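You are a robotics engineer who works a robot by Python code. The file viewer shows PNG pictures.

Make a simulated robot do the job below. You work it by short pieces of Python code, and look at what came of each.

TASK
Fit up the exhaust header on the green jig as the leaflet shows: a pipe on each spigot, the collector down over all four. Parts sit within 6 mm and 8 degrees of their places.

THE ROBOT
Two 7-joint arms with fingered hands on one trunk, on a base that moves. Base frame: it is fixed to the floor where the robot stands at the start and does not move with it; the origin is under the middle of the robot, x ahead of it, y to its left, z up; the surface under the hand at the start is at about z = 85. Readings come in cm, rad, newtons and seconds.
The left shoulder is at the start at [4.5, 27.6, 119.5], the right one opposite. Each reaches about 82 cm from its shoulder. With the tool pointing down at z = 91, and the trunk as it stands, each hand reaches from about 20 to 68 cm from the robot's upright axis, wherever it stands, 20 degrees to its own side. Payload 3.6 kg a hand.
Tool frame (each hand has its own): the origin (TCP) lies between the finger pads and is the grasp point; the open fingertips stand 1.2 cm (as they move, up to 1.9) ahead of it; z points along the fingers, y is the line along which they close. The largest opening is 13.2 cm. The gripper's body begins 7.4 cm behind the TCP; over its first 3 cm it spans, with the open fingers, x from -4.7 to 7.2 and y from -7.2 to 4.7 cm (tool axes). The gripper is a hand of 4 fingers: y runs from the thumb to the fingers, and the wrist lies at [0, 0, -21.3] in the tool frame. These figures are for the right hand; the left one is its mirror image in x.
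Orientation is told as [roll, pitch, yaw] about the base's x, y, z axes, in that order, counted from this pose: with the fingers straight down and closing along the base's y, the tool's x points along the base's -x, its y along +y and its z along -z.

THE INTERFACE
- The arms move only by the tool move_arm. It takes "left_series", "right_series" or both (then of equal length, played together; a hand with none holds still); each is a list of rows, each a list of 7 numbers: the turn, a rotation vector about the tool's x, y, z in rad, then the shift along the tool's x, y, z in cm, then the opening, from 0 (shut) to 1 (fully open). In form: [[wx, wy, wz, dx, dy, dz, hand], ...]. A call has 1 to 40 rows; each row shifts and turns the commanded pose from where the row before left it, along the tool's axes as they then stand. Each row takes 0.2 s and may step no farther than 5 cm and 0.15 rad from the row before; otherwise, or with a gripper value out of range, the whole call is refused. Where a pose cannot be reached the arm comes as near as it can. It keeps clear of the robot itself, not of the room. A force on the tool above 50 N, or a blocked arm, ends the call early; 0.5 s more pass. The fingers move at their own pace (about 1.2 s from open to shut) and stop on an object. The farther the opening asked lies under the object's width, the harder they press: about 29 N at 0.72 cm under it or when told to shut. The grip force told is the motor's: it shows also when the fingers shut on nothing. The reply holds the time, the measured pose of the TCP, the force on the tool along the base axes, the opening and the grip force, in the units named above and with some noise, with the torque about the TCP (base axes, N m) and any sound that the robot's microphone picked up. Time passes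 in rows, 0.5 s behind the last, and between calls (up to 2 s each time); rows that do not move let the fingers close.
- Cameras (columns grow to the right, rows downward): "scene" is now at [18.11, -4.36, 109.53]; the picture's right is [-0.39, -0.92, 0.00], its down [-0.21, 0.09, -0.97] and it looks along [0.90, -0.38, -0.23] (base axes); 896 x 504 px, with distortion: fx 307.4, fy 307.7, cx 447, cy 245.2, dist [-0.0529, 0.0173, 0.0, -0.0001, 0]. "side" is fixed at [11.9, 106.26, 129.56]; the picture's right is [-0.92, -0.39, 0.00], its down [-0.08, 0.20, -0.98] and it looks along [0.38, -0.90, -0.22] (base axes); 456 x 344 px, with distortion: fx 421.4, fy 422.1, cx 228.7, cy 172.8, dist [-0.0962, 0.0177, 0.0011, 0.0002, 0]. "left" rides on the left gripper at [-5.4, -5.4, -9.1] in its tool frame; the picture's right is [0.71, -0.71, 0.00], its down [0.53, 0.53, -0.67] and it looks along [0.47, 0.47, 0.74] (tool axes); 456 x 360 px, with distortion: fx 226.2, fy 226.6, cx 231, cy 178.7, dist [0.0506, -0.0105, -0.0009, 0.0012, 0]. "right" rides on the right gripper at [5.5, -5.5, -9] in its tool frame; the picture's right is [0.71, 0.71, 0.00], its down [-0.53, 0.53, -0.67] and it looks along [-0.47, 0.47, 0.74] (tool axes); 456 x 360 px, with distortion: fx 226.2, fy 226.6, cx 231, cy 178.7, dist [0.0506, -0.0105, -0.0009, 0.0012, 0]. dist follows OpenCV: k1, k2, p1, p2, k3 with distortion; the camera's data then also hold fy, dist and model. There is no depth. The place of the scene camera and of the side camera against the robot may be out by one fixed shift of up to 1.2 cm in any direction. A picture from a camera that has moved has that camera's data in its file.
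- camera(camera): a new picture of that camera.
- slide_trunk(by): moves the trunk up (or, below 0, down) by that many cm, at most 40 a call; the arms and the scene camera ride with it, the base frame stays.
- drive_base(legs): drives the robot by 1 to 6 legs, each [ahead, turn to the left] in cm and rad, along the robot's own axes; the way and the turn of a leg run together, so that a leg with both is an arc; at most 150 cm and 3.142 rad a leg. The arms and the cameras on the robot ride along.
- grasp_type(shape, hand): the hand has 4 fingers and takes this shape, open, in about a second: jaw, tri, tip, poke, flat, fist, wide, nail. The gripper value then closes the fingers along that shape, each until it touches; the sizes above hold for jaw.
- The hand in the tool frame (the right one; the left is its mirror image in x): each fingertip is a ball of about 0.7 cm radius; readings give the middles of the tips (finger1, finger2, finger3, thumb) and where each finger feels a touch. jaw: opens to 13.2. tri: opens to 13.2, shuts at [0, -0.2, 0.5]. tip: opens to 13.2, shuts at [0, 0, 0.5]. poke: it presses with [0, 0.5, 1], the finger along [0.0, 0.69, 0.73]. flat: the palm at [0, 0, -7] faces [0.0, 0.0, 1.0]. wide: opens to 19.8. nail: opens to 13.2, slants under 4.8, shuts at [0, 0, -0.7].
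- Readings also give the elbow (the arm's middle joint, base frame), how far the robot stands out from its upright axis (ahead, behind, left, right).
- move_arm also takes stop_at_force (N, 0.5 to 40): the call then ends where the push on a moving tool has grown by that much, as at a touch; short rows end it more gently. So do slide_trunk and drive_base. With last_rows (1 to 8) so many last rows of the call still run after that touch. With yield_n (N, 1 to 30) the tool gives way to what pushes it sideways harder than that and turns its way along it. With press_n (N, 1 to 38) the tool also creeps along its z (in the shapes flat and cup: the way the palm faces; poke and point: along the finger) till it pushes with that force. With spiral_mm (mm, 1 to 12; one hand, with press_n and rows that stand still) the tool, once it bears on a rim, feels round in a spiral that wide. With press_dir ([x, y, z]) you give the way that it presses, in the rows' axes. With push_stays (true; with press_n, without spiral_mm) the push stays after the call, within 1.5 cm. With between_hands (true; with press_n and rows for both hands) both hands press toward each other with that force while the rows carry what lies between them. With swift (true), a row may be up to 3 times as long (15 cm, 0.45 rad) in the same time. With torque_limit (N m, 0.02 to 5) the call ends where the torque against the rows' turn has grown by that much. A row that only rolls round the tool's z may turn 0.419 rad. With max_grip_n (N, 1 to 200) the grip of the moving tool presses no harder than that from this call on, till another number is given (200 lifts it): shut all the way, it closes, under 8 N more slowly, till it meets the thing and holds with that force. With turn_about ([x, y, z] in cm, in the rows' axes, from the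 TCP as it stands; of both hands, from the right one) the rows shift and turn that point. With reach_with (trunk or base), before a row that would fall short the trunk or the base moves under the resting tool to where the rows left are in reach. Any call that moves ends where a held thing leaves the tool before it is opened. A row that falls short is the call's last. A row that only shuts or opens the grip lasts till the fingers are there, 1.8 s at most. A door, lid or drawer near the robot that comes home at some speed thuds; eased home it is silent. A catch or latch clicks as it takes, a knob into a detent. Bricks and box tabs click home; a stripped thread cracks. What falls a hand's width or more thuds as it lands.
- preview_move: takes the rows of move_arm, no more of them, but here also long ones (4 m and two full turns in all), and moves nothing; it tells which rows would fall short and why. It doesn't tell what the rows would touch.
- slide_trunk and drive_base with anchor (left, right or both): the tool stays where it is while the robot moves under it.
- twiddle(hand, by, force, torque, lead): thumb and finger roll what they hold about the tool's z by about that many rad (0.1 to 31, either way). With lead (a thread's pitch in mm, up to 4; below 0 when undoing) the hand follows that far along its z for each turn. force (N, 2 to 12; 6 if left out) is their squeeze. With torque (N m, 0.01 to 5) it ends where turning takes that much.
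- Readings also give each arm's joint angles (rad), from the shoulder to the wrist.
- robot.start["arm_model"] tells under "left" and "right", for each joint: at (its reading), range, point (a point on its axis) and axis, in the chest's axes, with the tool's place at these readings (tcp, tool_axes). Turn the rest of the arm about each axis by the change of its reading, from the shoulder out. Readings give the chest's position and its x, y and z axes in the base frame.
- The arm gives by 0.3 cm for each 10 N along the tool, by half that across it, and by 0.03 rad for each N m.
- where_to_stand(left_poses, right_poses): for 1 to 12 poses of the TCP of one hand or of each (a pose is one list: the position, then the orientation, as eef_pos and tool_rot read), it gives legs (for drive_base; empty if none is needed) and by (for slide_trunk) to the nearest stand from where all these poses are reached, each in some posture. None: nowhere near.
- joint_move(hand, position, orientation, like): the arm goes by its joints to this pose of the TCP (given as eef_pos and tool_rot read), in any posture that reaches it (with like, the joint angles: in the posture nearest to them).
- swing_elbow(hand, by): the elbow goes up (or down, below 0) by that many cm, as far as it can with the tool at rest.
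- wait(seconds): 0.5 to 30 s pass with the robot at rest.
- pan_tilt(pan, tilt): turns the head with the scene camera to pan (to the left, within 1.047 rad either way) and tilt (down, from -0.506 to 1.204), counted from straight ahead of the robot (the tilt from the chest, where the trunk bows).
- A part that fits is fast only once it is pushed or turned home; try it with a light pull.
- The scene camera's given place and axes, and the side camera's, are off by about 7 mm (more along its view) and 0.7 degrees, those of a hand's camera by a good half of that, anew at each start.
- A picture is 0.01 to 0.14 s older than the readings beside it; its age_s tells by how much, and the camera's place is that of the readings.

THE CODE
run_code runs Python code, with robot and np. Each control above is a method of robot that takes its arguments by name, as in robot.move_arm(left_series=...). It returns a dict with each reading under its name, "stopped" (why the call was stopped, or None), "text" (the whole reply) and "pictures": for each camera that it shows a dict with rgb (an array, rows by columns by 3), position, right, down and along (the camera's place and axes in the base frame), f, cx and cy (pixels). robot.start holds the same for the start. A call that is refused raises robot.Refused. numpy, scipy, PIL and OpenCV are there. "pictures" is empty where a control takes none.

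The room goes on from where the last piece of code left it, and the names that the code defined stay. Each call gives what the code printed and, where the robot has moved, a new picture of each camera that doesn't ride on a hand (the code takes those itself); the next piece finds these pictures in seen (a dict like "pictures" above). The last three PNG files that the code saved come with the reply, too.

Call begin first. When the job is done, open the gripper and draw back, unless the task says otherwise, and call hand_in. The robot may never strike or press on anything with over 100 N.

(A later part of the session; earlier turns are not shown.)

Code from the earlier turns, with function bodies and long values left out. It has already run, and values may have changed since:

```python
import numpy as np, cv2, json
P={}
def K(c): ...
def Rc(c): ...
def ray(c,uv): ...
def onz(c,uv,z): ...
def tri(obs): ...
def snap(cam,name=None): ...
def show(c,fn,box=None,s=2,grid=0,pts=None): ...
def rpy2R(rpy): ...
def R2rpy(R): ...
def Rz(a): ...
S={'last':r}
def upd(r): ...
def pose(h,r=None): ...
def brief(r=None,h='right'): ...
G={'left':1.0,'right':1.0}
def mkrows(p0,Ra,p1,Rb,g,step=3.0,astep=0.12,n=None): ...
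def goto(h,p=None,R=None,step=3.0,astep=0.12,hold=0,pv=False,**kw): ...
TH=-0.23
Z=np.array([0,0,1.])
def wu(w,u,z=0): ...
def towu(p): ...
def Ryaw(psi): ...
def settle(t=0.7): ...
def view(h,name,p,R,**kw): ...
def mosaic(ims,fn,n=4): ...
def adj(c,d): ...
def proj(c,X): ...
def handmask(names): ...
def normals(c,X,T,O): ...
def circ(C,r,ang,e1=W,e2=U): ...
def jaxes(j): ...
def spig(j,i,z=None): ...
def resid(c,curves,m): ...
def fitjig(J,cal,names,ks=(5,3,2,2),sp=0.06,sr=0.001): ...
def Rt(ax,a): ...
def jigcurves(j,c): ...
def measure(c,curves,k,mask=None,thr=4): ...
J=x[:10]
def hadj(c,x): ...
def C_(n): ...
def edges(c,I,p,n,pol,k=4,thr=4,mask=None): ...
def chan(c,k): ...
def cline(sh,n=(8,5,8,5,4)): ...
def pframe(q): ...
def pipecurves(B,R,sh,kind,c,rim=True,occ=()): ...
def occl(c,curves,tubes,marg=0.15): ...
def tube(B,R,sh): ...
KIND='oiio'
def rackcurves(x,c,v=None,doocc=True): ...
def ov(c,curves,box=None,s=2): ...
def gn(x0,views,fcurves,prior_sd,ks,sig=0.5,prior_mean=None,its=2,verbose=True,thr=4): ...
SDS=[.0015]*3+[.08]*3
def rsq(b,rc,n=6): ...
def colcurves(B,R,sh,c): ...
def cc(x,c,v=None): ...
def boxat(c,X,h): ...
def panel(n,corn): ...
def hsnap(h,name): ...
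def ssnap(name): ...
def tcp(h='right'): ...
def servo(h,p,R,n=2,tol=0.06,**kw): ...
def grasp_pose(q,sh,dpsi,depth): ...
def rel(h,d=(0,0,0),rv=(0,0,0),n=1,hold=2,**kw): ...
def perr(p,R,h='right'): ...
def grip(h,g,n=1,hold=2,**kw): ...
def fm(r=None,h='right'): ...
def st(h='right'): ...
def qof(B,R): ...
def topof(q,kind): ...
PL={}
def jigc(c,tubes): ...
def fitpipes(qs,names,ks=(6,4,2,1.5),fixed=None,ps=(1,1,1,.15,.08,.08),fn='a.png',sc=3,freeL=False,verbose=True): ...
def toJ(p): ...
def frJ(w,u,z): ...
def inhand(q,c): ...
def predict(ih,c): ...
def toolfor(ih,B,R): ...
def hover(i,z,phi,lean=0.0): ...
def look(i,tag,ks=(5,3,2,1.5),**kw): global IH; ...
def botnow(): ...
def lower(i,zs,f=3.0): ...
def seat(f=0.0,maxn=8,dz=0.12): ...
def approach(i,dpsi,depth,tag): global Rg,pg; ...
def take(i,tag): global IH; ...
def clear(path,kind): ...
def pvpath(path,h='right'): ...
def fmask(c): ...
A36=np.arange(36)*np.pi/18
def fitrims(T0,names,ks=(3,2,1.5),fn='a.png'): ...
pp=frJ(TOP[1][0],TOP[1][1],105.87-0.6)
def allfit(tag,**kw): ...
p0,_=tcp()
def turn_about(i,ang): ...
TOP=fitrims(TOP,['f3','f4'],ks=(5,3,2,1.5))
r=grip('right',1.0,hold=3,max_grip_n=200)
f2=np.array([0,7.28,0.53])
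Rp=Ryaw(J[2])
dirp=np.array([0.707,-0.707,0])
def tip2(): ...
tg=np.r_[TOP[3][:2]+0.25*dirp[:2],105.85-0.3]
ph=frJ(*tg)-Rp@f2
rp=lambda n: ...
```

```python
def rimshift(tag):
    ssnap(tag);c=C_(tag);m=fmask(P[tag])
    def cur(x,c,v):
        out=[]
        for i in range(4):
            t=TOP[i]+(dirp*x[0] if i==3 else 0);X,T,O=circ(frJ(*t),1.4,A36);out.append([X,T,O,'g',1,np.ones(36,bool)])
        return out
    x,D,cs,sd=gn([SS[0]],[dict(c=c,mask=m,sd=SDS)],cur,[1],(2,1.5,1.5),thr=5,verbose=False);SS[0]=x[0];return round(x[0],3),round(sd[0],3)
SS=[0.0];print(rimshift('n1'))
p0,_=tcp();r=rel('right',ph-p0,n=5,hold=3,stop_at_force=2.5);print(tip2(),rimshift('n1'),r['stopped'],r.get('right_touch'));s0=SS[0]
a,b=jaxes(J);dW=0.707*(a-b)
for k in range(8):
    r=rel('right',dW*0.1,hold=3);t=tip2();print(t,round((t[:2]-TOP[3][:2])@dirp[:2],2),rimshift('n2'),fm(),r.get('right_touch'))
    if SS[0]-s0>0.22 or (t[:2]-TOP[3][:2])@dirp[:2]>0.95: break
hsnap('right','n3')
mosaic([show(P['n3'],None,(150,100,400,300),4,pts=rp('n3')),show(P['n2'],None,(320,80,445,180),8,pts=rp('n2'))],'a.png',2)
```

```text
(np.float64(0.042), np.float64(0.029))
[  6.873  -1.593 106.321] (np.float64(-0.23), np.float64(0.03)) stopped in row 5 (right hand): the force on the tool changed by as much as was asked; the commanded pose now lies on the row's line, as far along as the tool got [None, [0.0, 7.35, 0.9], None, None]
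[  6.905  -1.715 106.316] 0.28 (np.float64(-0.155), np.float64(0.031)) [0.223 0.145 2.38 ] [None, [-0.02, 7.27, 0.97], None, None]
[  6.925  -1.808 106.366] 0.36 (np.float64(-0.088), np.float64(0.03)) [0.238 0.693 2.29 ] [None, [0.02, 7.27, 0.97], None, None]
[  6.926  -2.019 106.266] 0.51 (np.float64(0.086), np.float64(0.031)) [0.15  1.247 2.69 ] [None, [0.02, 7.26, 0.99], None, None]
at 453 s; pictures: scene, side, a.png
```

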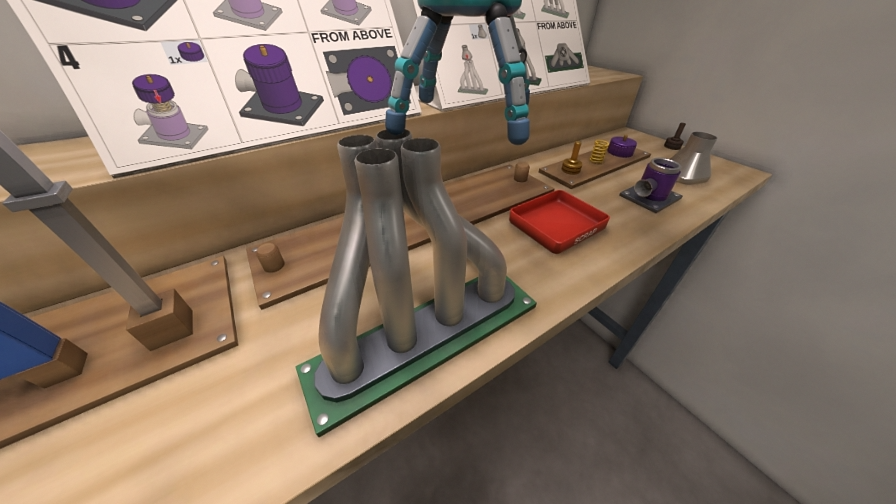

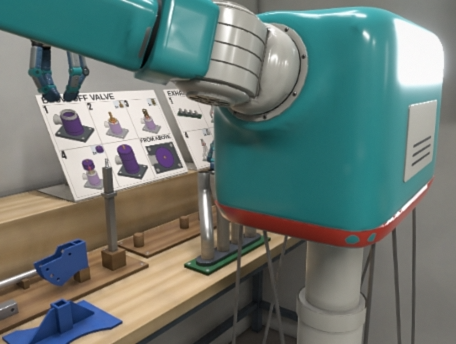

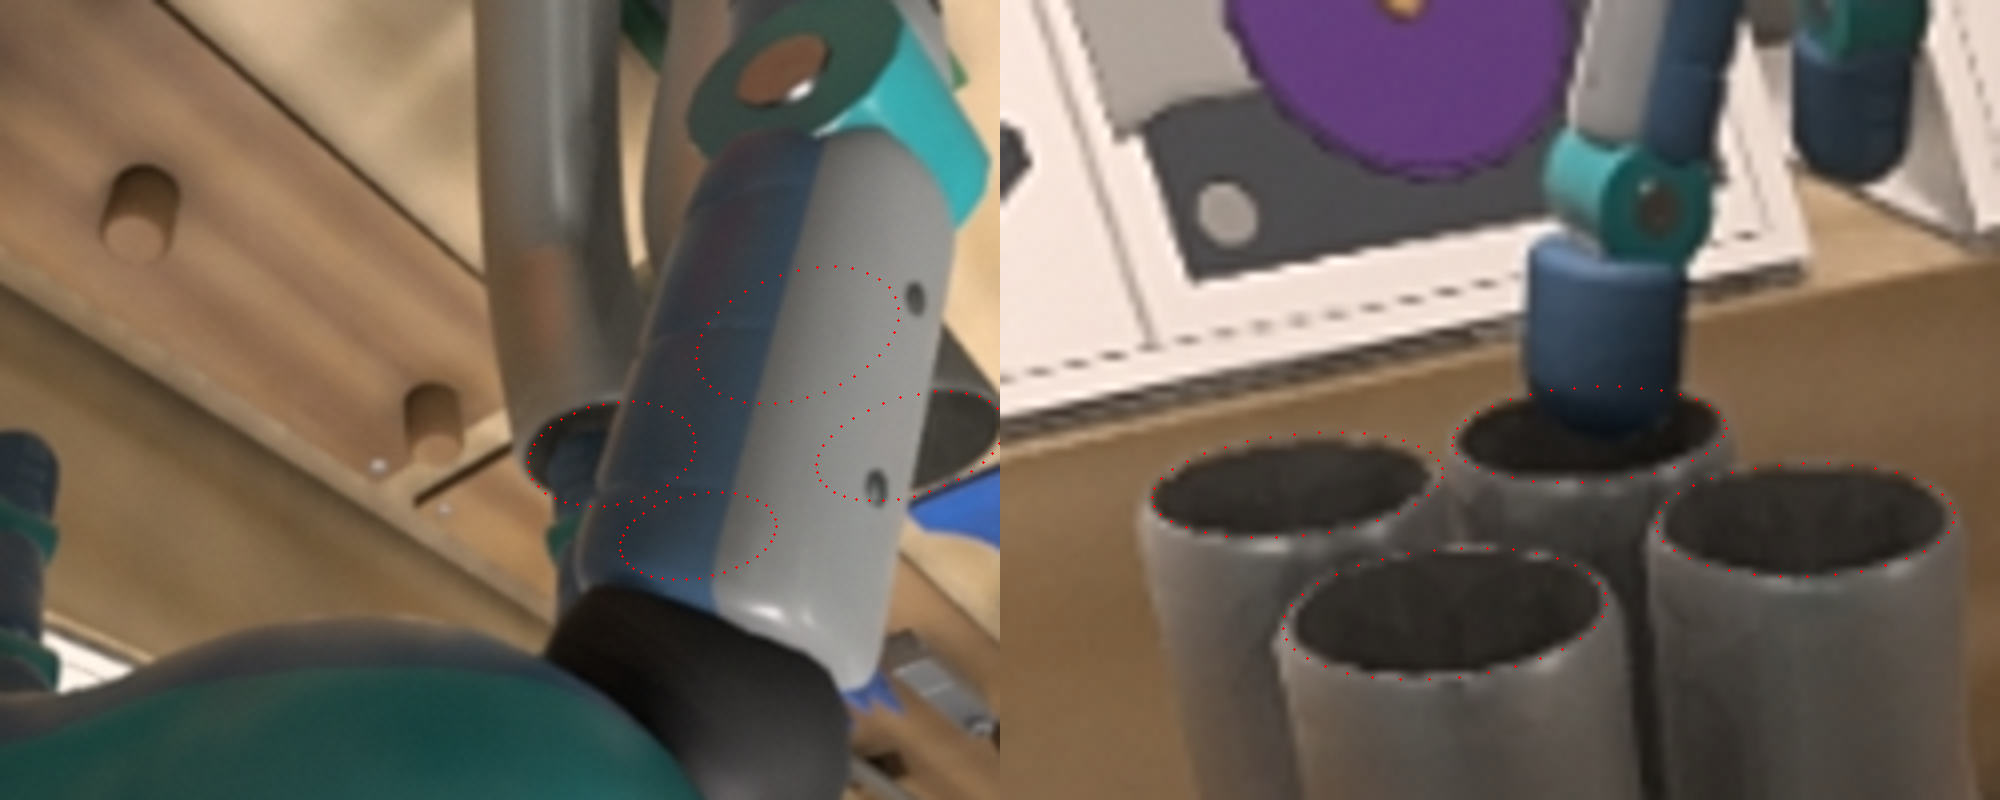

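```python
r=rel('right',Z*2,n=6,hold=1);rel('right',Z*5,n=2,hold=0)
grip('right',0.15,hold=0)
view('right','n4',frJ(5,1.5,114),Ryaw(0.8))
view('right','n5',frJ(6,0,114),Ryaw(-0.8));ssnap('n5s')
view('right','n6',frJ(5,-1.5,114),Ryaw(-2.3))
TOP=fitrims(TOP,['n4','n5','n6'],ks=(5,3,2,1.5))
```

```text
n4 [ 51.504  26.284 114.05 ] [0.002, 0.0, 0.575] [1.438, 0.857, -1.162, 1.988, 1.648, -1.627, -0.953] [ 5.508 -5.452 -9.022]
n5 [ 52.714  24.801 114.03 ] [0.005, -0.001, -1.028] [1.459, 0.906, -1.194, 1.967, 1.667, -1.597, 0.592] [ 5.508 -5.452 -9.022]
n6 [ 51.461  23.223 114.13 ] [-0.002, -0.004, -2.528] [1.459, 0.967, -1.225, 2.032, 1.679, -1.564, 2.094] [ 5.508 -5.452 -9.022]
med [(115, 0.16), (87, 0.2), (123, 0.19)]
[[  6.987   1.79  105.924]
 [  2.844   1.774 106.041]
 [  2.956  -2.069 106.073]
 [  6.622  -1.426 105.934]] 1.464910104983233 [0.03  0.026 0.071]
at 468 s; pictures: scene, side, a.png
```

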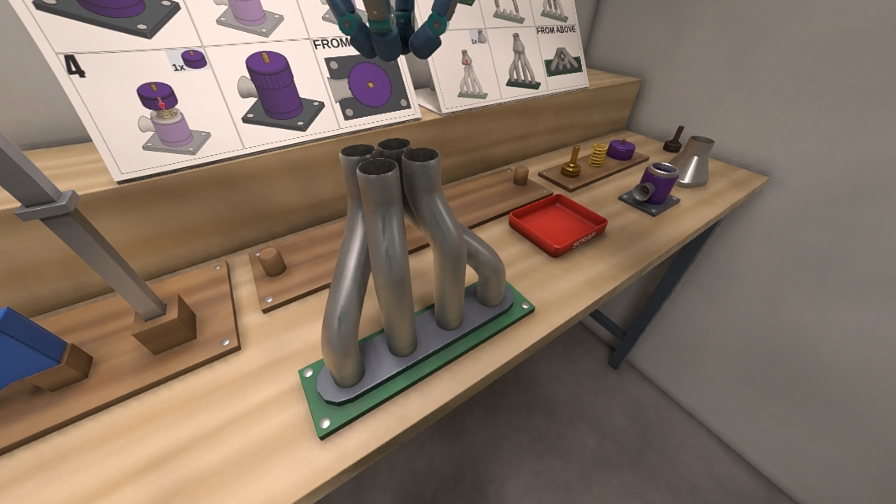

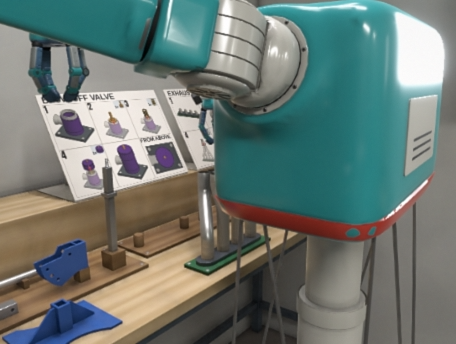

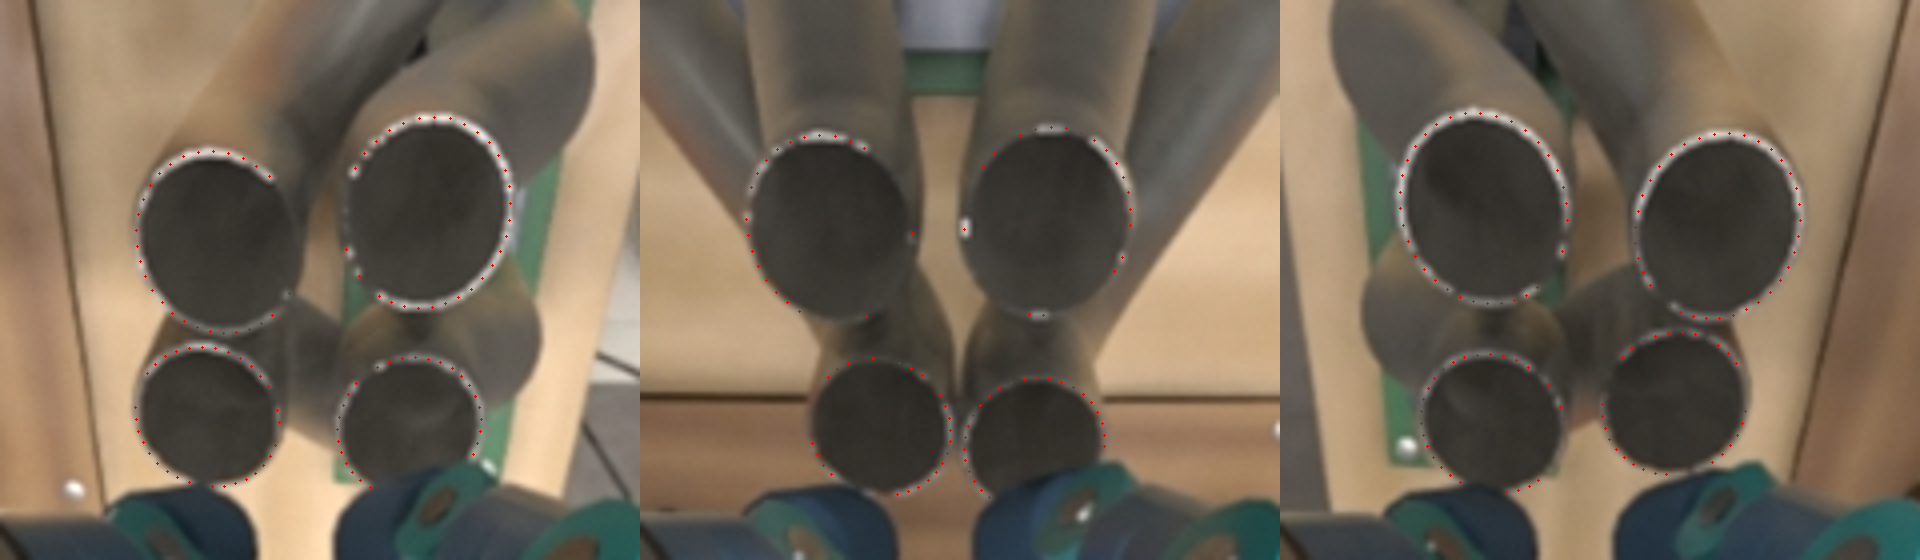

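```python
def gapcentre(TOP): return (TOP[1][:2]+TOP[3][:2])/2
goto('right',frJ(4.7,-7.1,113),Ryaw(J[2]));r=grip('right',1.0,hold=3);f2=np.array(r['right_fingertips'][1])*0.3+np.array([0,7.28,0.53])*0.7;print(f2)
g0=gapcentre(TOP)+0.03*dirp[:2];tg=np.r_[g0,105.75];ph=frJ(*tg)-Rp@f2
goto('right',ph+Z*1.6,Rp,hold=2);servo('right',ph+Z*1.6,Rp,2,tol=0.05);print(tip2(),tg)
SS=[0.0];print(rimshift('n7'));s0=SS[0]
for k in range(4):
    t=tip2();d=np.r_[(g0-t[:2])*0.5,-0.4 if k<3 else tg[2]-t[2]]
    r=rel('right',d[0]*a+d[1]*b+d[2]*Z,n=2,hold=3,stop_at_force=2);print(tip2(),fm(),r['stopped'],r.get('right_touch'))
    if r['stopped']: break
print(rimshift('n8'));hsnap('right','n9')
mosaic([show(P['n9'],None,(150,100,400,300),4,pts=rp('n9')),show(P['n8'],None,(320,90,445,190),8,pts=rp('n8'))],'a.png',2)
```

```text
[0.012 7.28  0.521]
err [-0.015  0.117  0.006] [0.007 0.004 0.003]
[  4.717   0.273 107.407] [  4.754   0.153 105.75 ]
(np.float64(-0.016), np.float64(0.03))
[  4.736   0.138 106.872] [-0.122  0.3   -0.31 ] None None
[  4.785   0.068 106.567] [ 0.255  0.008 -0.07 ] None None
[  4.681   0.274 106.067] [-0.146  0.315  0.01 ] None None
[  4.843   0.124 105.727] [-0.088 -0.062  0.26 ] None None
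(np.float64(0.018), np.float64(0.042))
at 482 s; pictures: scene, side, a.png
```

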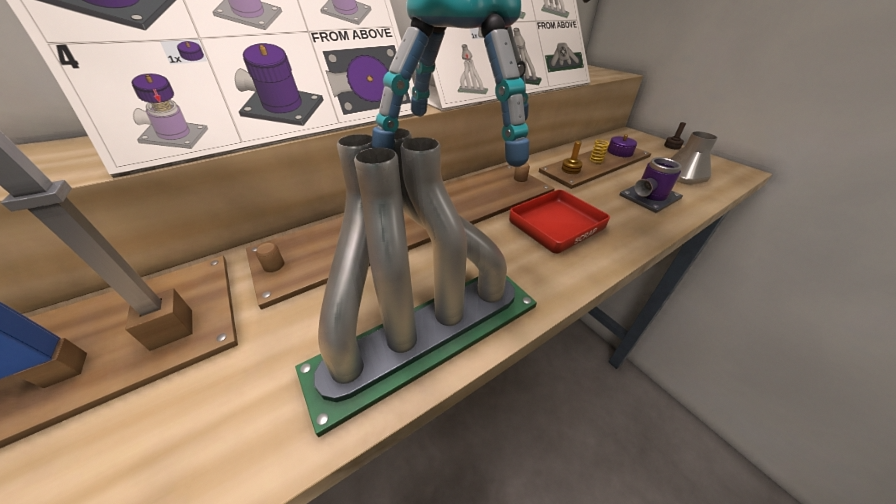

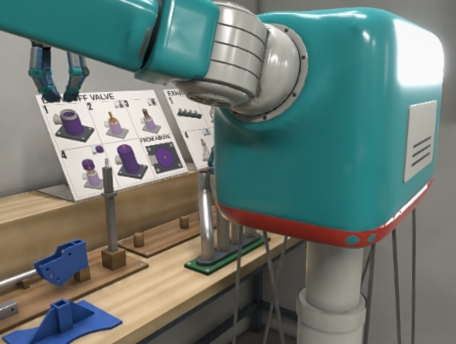

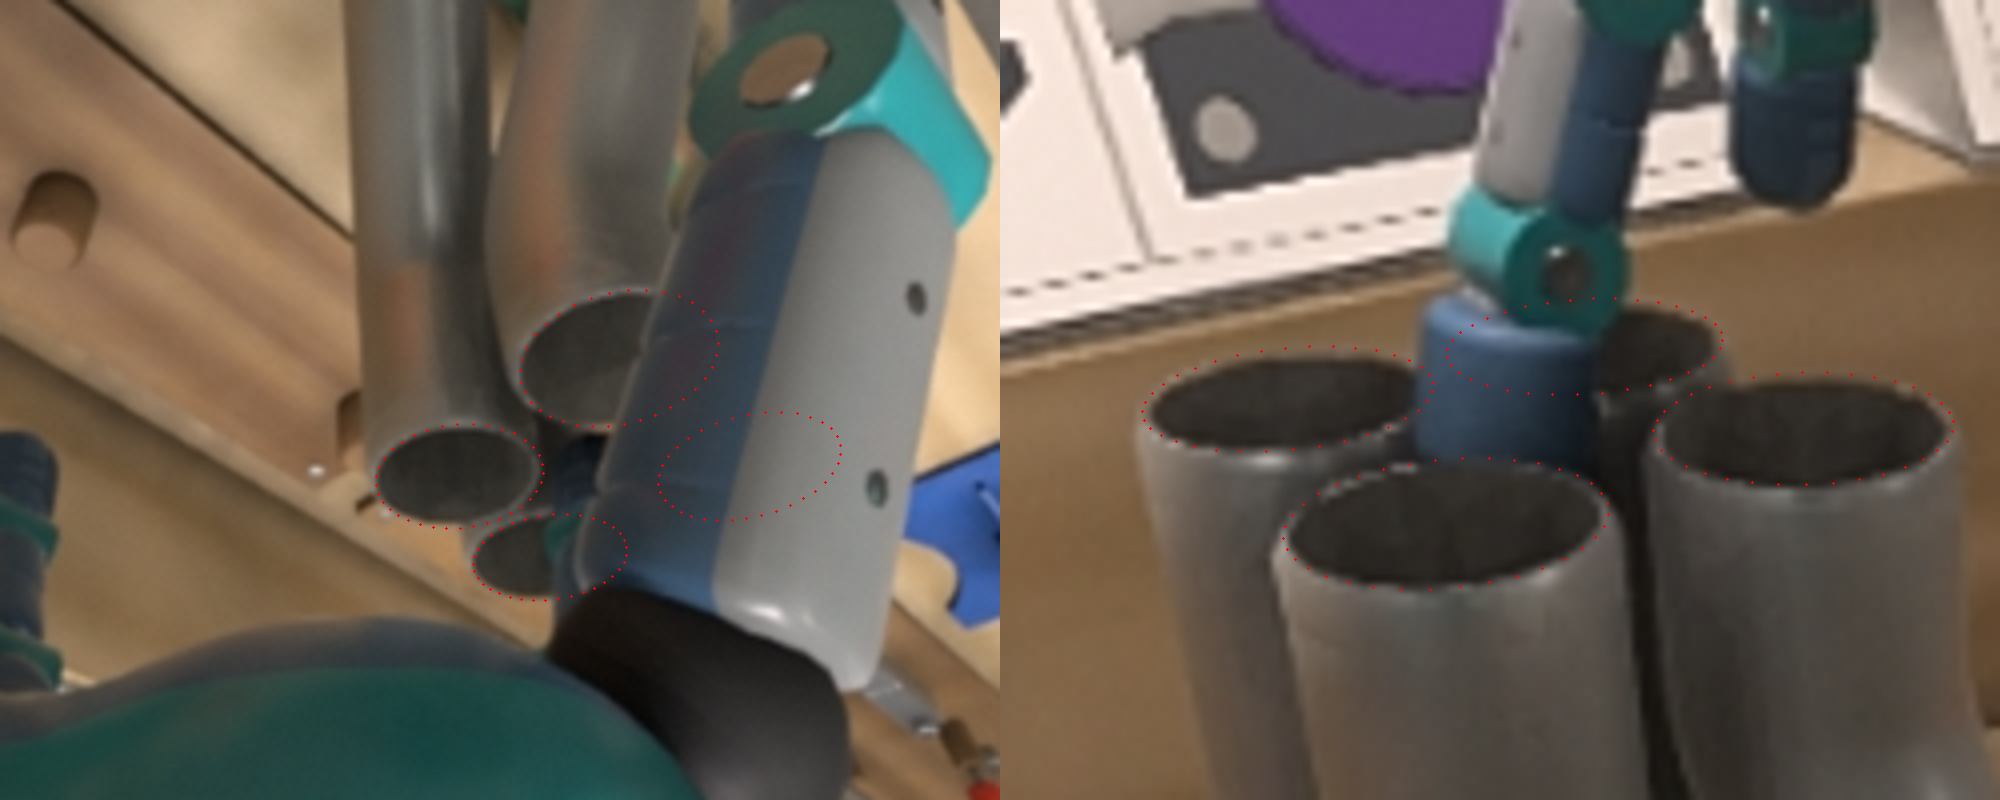

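```python
S2=[np.zeros(2)]
def rim2(tag='n10'):
    hsnap('right',tag);c=C_(tag);m=np.zeros((360,456),bool);m[250:]=True
    for v in range(360): m[v,int(330-(v-130)*0.29-3):]=True
    m[205:250,284:]=True
    def cur(x,c,v):
        out=[]
        for i in (0,2,3):
            t=TOP[i]+(np.r_[x[:2],0] if i==3 else 0);X,T,O=circ(frJ(*t),1.38,A36);out.append([X,T,O,'g',1,np.ones(36,bool)])
        return out
    x,D,cs,sd=gn(S2[0],[dict(c=c,mask=m,sd=[.0007]*3+[.08]*3)],cur,[1,1],(3,2,1.5),thr=4,verbose=False);S2[0]=x;return x
z0=rim2().copy();print(z0)
for k in range(9):
    r=rel('right',dW*0.1,hold=3,stop_at_force=3);t=tip2();s=rim2()-z0;print(t,round((t[:2]-g0)@dirp[:2],2),'rim',s,round(s@dirp[:2],2),fm(),r.get('right_touch'))
    if s@dirp[:2]>0.48 or r['stopped']: break
r=rel('right',-dW*0.4,n=4,hold=4);t=tip2();s=rim2()-z0;print('back',round((t[:2]-g0)@dirp[:2],2),'rim',s,round(s@dirp[:2],2),fm(),r.get('right_touch'))
show(P['n10'],'a.png',(150,100,400,300),4,pts=rp('n10'));
```

```text
[ 0.021 -0.009]
[  4.863   0.006 105.692] 0.18 rim [-0.004 -0.012] 0.01 [-0.276  0.172  0.25 ] None
[  4.909  -0.015 105.735] 0.23 rim [-0.007 -0.019] 0.01 [-0.06   0.212  0.15 ] None
[  4.98   -0.047 105.887] 0.3 rim [ 0.001 -0.009] 0.01 [ 0.311 -0.318  0.03 ] None
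[  5.079  -0.212 105.797] 0.49 rim [ 0.108 -0.114] 0.16 [-0.293  0.506 -0.18 ] None
[  5.182  -0.191 105.832] 0.55 rim [ 0.141 -0.151] 0.21 [ 0.369  0.179 -0.13 ] None
[  5.285  -0.19  105.912] 0.62 rim [ 0.173 -0.177] 0.25 [ 0.191 -0.027 -0.03 ] None
[  5.196  -0.224 105.772] 0.58 rim [ 0.242 -0.236] 0.34 [-0.149 -0.199 -0.11 ] None
[  5.295  -0.41  105.842] 0.78 rim [ 0.332 -0.328] 0.47 [0.285 0.406 0.1  ] None
[  5.441  -0.558 105.697] 0.99 rim [ 0.472 -0.463] 0.66 [-0.119  0.332  0.17 ] None
back 0.49 rim [ 0.456 -0.485] 0.66 [-0.277 -0.003 -0.15 ] None
at 492 s; pictures: scene, side, a.png
```

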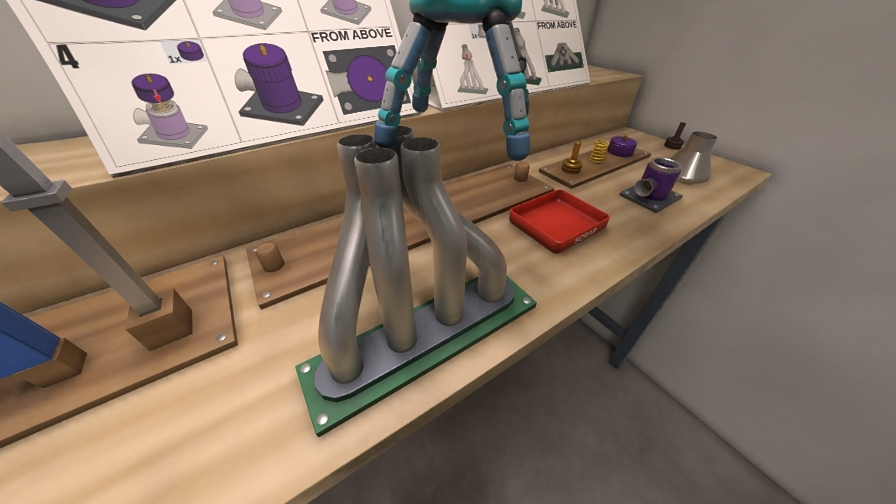

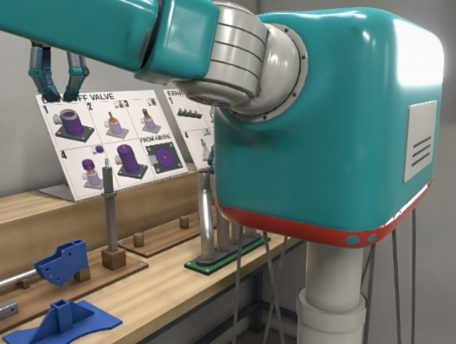

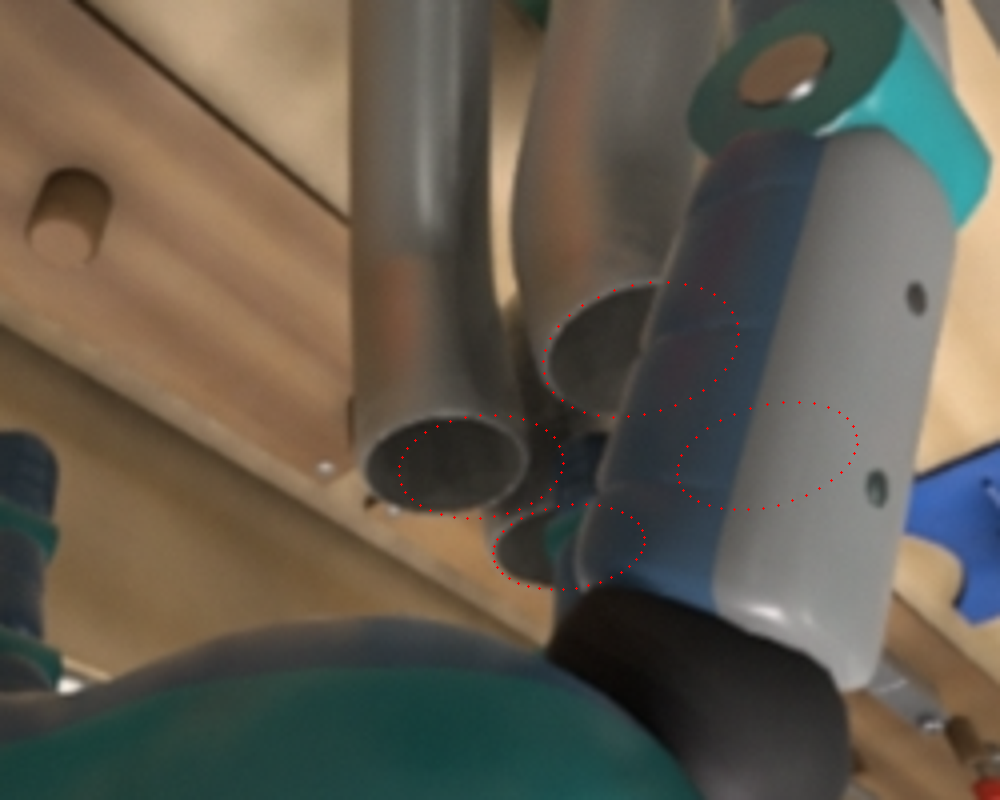

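```python
TOP[3][:2]+=s;print(TOP)
rel('right',Z*2,n=5,hold=0);rel('right',Z*4,n=2,hold=0)
f3=np.array([-7.27,0,0.5]);Rp=Ryaw(J[2]+np.pi/4)
def tip3(): p0,Ra=tcp();return toJ(p0+Ra@f3)
g0=TOP[3][:2]+2.65*dirp[:2];tg=np.r_[g0,105.6];ph=frJ(*tg)-Rp@f3;print(toJ(ph))
goto('right',ph+Z*5,Rp);goto('right',ph+Z*1.8,Rp,hold=2);servo('right',ph+Z*1.8,Rp,1)
p0,_=tcp();r=rel('right',ph-p0,n=5,hold=3,stop_at_force=2);print(tip3(),r['stopped'])
hsnap('right','n11');show(P['n11'],'a.png',(100,120,350,300),4,pts=rp('n11'));
```

```text
[[  6.987   1.79  105.924]
 [  2.844   1.774 106.041]
 [  2.956  -2.069 106.073]
 [  7.078  -1.91  105.934]]
[  3.811  -8.924 106.1  ]
err [-0.065  0.132  0.014] [-0.009  0.002 -0.004]
[  8.906  -4.054 105.58 ] None
at 500 s; pictures: scene, side, a.png
```

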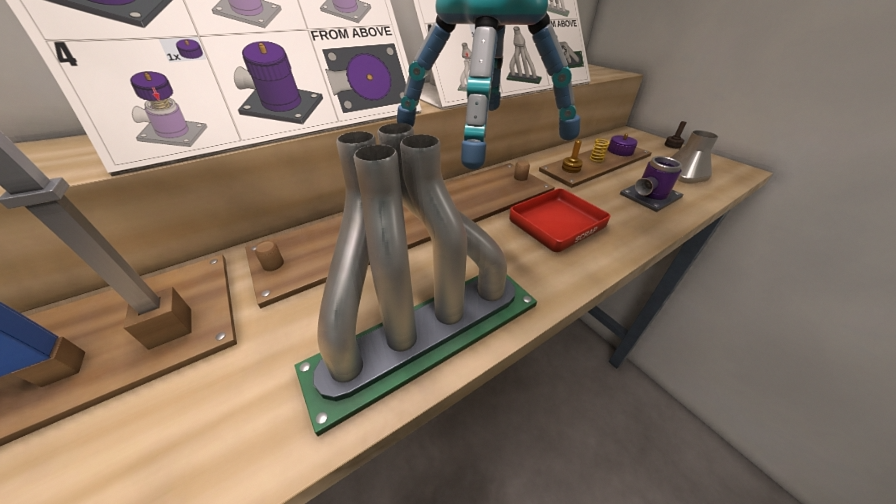

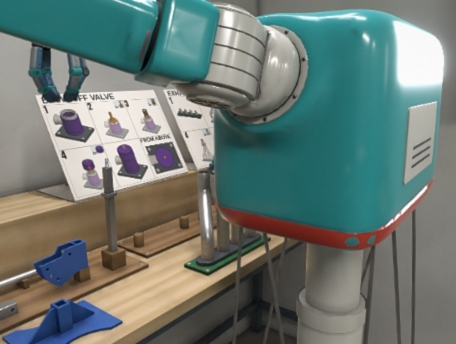

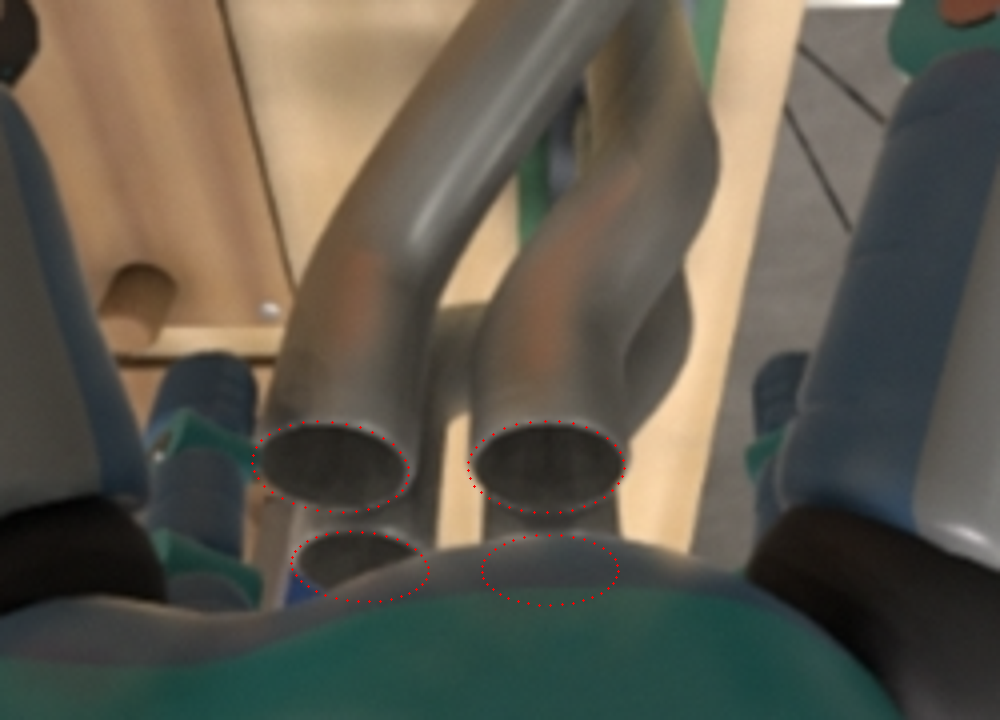

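```python
S2=[np.zeros(1)]
def rim3(tag='n12'):
    hsnap('right',tag);c=C_(tag);m=np.zeros((360,456),bool);m[251:]=True;m[:,:167]=True
    def cur(x,c,v):
        out=[]
        for i in (2,3):
            t=TOP[i]+(dirp*x[0] if i==3 else 0);X,T,O=circ(frJ(*t),1.36,A36);out.append([X,T,O,'g',1,np.ones(36,bool)])
        return out
    x,D,cs,sd=gn(S2[0],[dict(c=c,mask=m,sd=[.0007]*3+[.08]*3)],cur,[1],(3,2,1.5),thr=4,verbose=False);S2[0]=x;return x[0]
z0=rim3();print(z0)
for k in range(20):
    t=tip3();e=t[:2]-TOP[3][:2];dist=e@dirp[:2];lat=e@[.707,.707]
    stp=0.15 if dist>2.45 else 0.05
    r=rel('right',-dW*stp-(0.3*lat*0.707*(a+b) if dist>2.45 else 0),hold=3);t=tip3();s=rim3()-z0;print(t,round((t[:2]-TOP[3][:2])@dirp[:2],2),'rim',round(s,3),fm())
    if s<-0.2: break
rel('right',dW*0.5,n=3,hold=3);print(rim3()-z0)
rel('right',Z*2,n=3,hold=0);rel('right',Z*5,n=2,hold=0);grip('right',0.15,hold=0)
view('right','n4',frJ(5,1.5,115),Ryaw(0.8))
view('right','n5',frJ(7,0,115),Ryaw(-0.8));ssnap('n5s')
view('right','n6',frJ(5,-1.5,115),Ryaw(-2.3))
TOP=fitrims(TOP,['n4','n5','n6'],ks=(5,3,2,1.5))
```

```text
0.010142604540136033
[  8.941  -3.849 105.715] 2.69 rim -0.002 [ 0.027 -0.117 -0.01 ]
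[  8.825  -3.796 105.655] 2.57 rim -0.001 [-0.169  0.197 -0.04 ]
[  8.797  -3.648 105.585] 2.44 rim -0.0 [0.118 0.284 0.   ]
[  8.682  -3.502 105.605] 2.26 rim -0.007 [-0.066  0.149  0.13 ]
[  8.758  -3.478 105.545] 2.3 rim -0.052 [ 0.226  0.043 -0.01 ]
[  8.765  -3.424 105.565] 2.26 rim -0.083 [-0.177 -0.339 -0.05 ]
[  8.708  -3.444 105.59 ] 2.24 rim -0.125 [ 0.09  0.36 -0.13]
[  8.463  -3.435 105.45 ] 2.06 rim -0.23 [ 0.052 -0.265  0.29 ]
-0.22317497975907258
n4 [ 51.582  25.994 115.   ] [0.003, -0.001, 0.569] [1.452, 0.873, -1.134, 1.99, 1.679, -1.649, -0.951] [ 5.508 -5.452 -9.022]
n5 [ 53.719  25.026 114.92 ] [-0.001, -0.003, -1.023] [1.473, 0.888, -1.189, 1.918, 1.676, -1.616, 0.557] [ 5.508 -5.452 -9.022]
n6 [ 51.416  23.285 115.06 ] [-0.007, -0.001, -2.53] [1.473, 0.969, -1.216, 2.025, 1.698, -1.573, 2.091] [ 5.508 -5.452 -9.022]
med [(120, 0.21), (101, 0.14), (130, 0.21)]
[[  6.996   1.818 106.035]
 [  2.874   1.8   106.136]
 [  2.977  -2.038 106.149]
 [  6.937  -1.723 106.073]] 1.460526445507641 [0.029 0.026 0.075]
at 522 s; pictures: scene, side, a.png
```

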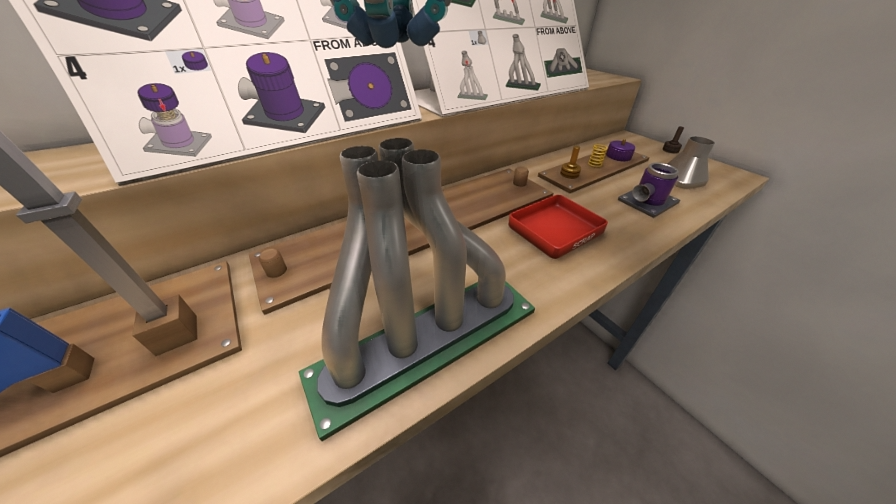

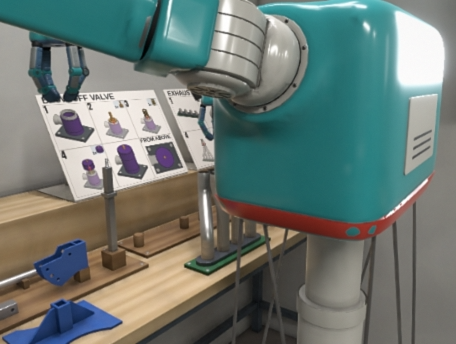

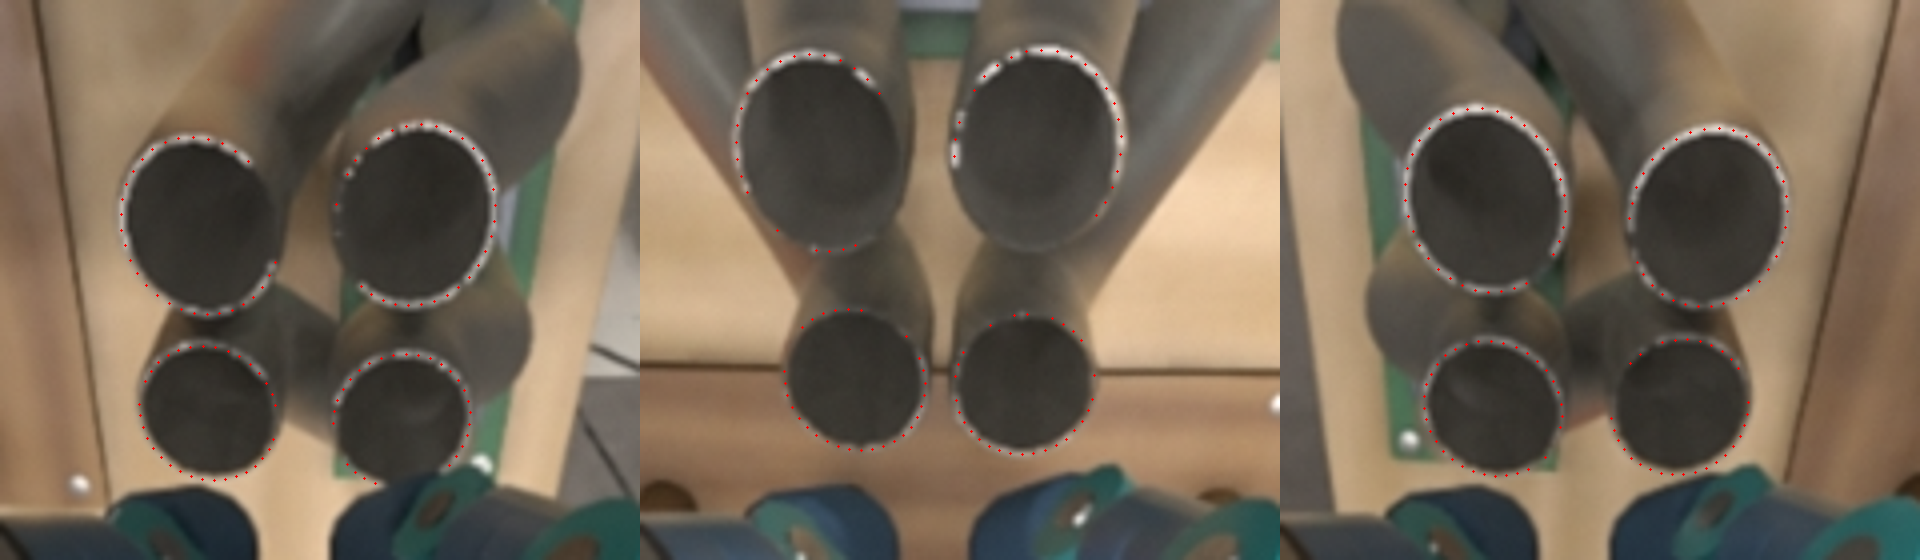

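```python
PL.update(fitpipes(PL,['n4','n5','n6','n5s'],ks=(4,2,1.5),fn=None))
c=C_('h1_-0.9_0.6');print('bench corner',towu(onz(c,(600,231),85)),'wall foot',towu(onz(c,(560,470),0)),towu(onz(c,(610,503),0)))
goto('right',frJ(3,-3,124),Ryaw(-1.2));goto('right',wu(47,14,126),Ryaw(0))
x,y,hd=S['last']['robot x, y, heading']
t=wu(10,15);d=t[:2]-[x,y];an=np.arctan2(d[1],d[0]);print(an,np.linalg.norm(d))
r=upd(robot.drive_base(legs=[[0,float(an-hd)],[float(np.linalg.norm(d)),0],[0,float(TH-an)]]))
print(r['robot x, y, heading'],towu([*r['robot x, y, heading'][:2],0]),r['stopped']);st()
upd(robot.pan_tilt(pan=-0.4,tilt=0.65));
```

```text
med [(212, 0.35), (210, 0.28), (220, 0.39), (298, 0.17)]
pipe 0 [46.809 33.942 86.947 -0.825  0.01  -0.006] phi -46.1 botJ [ 0.037  9.03  86.947] topJ [  7.07    1.822 105.711] sd [0.032 0.017 0.035 0.005 0.002 0.002]
pipe 3 [46.383 15.933 86.975  0.784  0.01   0.007] phi 46.1 botJ [-0.001 -8.984 86.975] topJ [  7.006  -1.738 105.735] sd [0.027 0.022 0.029 0.006 0.002 0.002]
pipe 2 [46.551 21.963 86.956  0.294  0.001 -0.004] phi 18.1 botJ [ 0.037 -2.951 86.956] topJ [  2.999  -2.054 105.875] sd [0.025 0.025 0.026 0.011 0.002 0.003]
pipe 1 [46.693 27.928 86.955 -0.416 -0.001  0.   ] phi -22.6 botJ [ 0.051  3.015 86.955] topJ [  2.89    1.824 105.876] sd [0.027 0.02  0.027 0.008 0.002 0.002]
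bench corner [[ 36.803 -61.     85.   ]] wall foot [[ 23.713 -59.611  -0.   ]] [[  8.664 -63.909   0.   ]]
-1.908235259071422 25.32284451951036
[12.95, 13.87, -1.127] [ 9.447 16.457  0.   ] stopped in leg 3: the robot was blocked (the scanner: something stands in an arm's way); the commanded pose is now the measured one
[ 10.383 -26.973 125.86 ] [-0.003, 0.001, -1.131] F [0.389 0.091 0.4  ] M [ 0.026 -0.025 -0.01 ] w 1.96 stopped in leg 3: the robot was blocked (the scanner: something stands in an arm's way); the commanded pose is now the measured one []
at 542 s; pictures: scene, side
```

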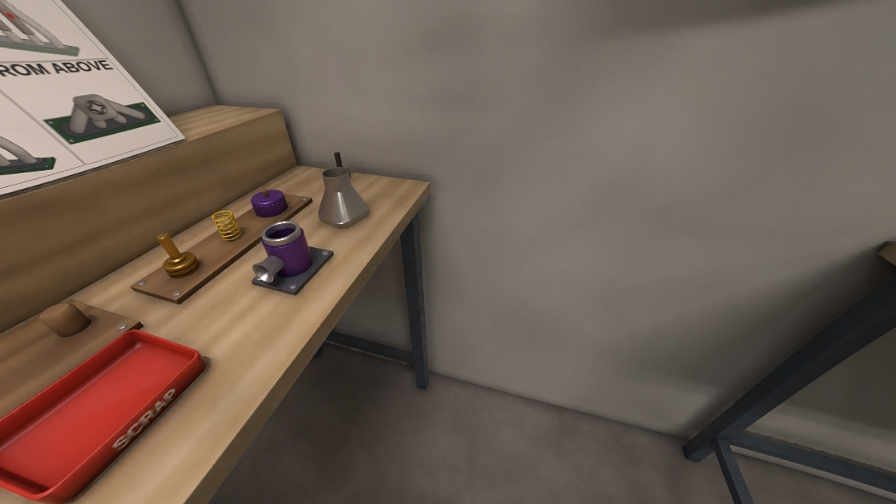

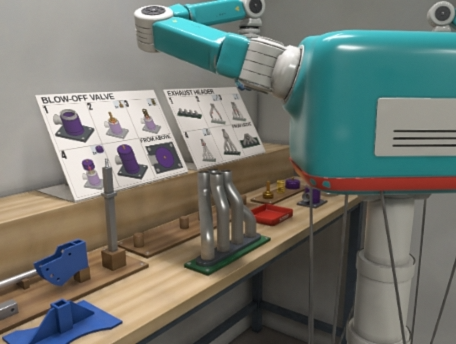

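```python
r=S['last'];print(r['text']);print('elbows',towu(r['right_elbow']),towu(r['left_elbow']),'hands',towu(r['right_eef_pos']),towu(r['left_eef_pos']))
ims=[]
for i,(pan,tilt) in enumerate([(-0.4,-0.35),(-1.0,-0.3),(0.5,-0.35),(1.0,0.1)]):
    upd(robot.pan_tilt(pan=pan,tilt=tilt));ims.append(ssnap(f'w{i}'))
mosaic(ims,'a.png',2)
```

```text
time: 541.5
left_eef_pos: [53.71, -6.44, 127.04]
left_tool_rot: [0.001, 0.0, -1.13]
left_force: [0.1, -1.1, -0.1]
left_moment: [0.0, 0.04, -0.02]
left_grip_width: 2.03
left_grasp_force: 0.0
left_shape: jaw
left_fingertips: [[-1.79, 0.04, 0.51], [-0.03, 1.64, 0.49], [1.7, -0.06, 0.51], [0.02, -1.67, 0.54]]
left_joint angles: [1.592, 1.368, -1.028, 2.072, -1.126, 1.782, -0.442]
left_elbow: [69.51, 16.74, 141.44]
right_eef_pos: [3.96, -28.63, 125.86]
right_tool_rot: [-0.003, 0.001, -1.131]
right_force: [0.3, 0.4, 0.1]
right_moment: [-0.02, -0.01, -0.02]
right_grip_width: 1.96
right_grasp_force: 0.0
right_shape: jaw
right_fingertips: [[1.53, -0.04, 0.52], [0.03, 1.57, 0.46], [-1.55, -0.01, 0.42], [-0.01, -1.59, 0.46]]
right_joint angles: [1.499, 1.311, -0.915, 2.131, 1.993, -1.808, -0.339]
right_elbow: [-23.86, -28.57, 139.42]
trunk travel left (down, up): [-57.4, 10.2]
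robot x, y, heading: [12.96, 13.86, -1.127]
stands out: [43.5, 26.1, 58.5, 58.1]
chest position: [13.29, 13.72, 129.59]
chest axes: [[0.4252, -0.9051, -0.0033], [0.9051, 0.4252, 0.0], [0.0014, -0.003, 1.0]]
head pan, tilt: [-0.4, 0.649]
stops so far: 1
elbows [-16.718 -33.257 139.42 ] [ 63.863  32.146 141.44 ] hands [ 10.383 -26.973 125.86 ] [ 53.764   5.974 127.04 ]
at 548 s; pictures: scene, side, a.png
```

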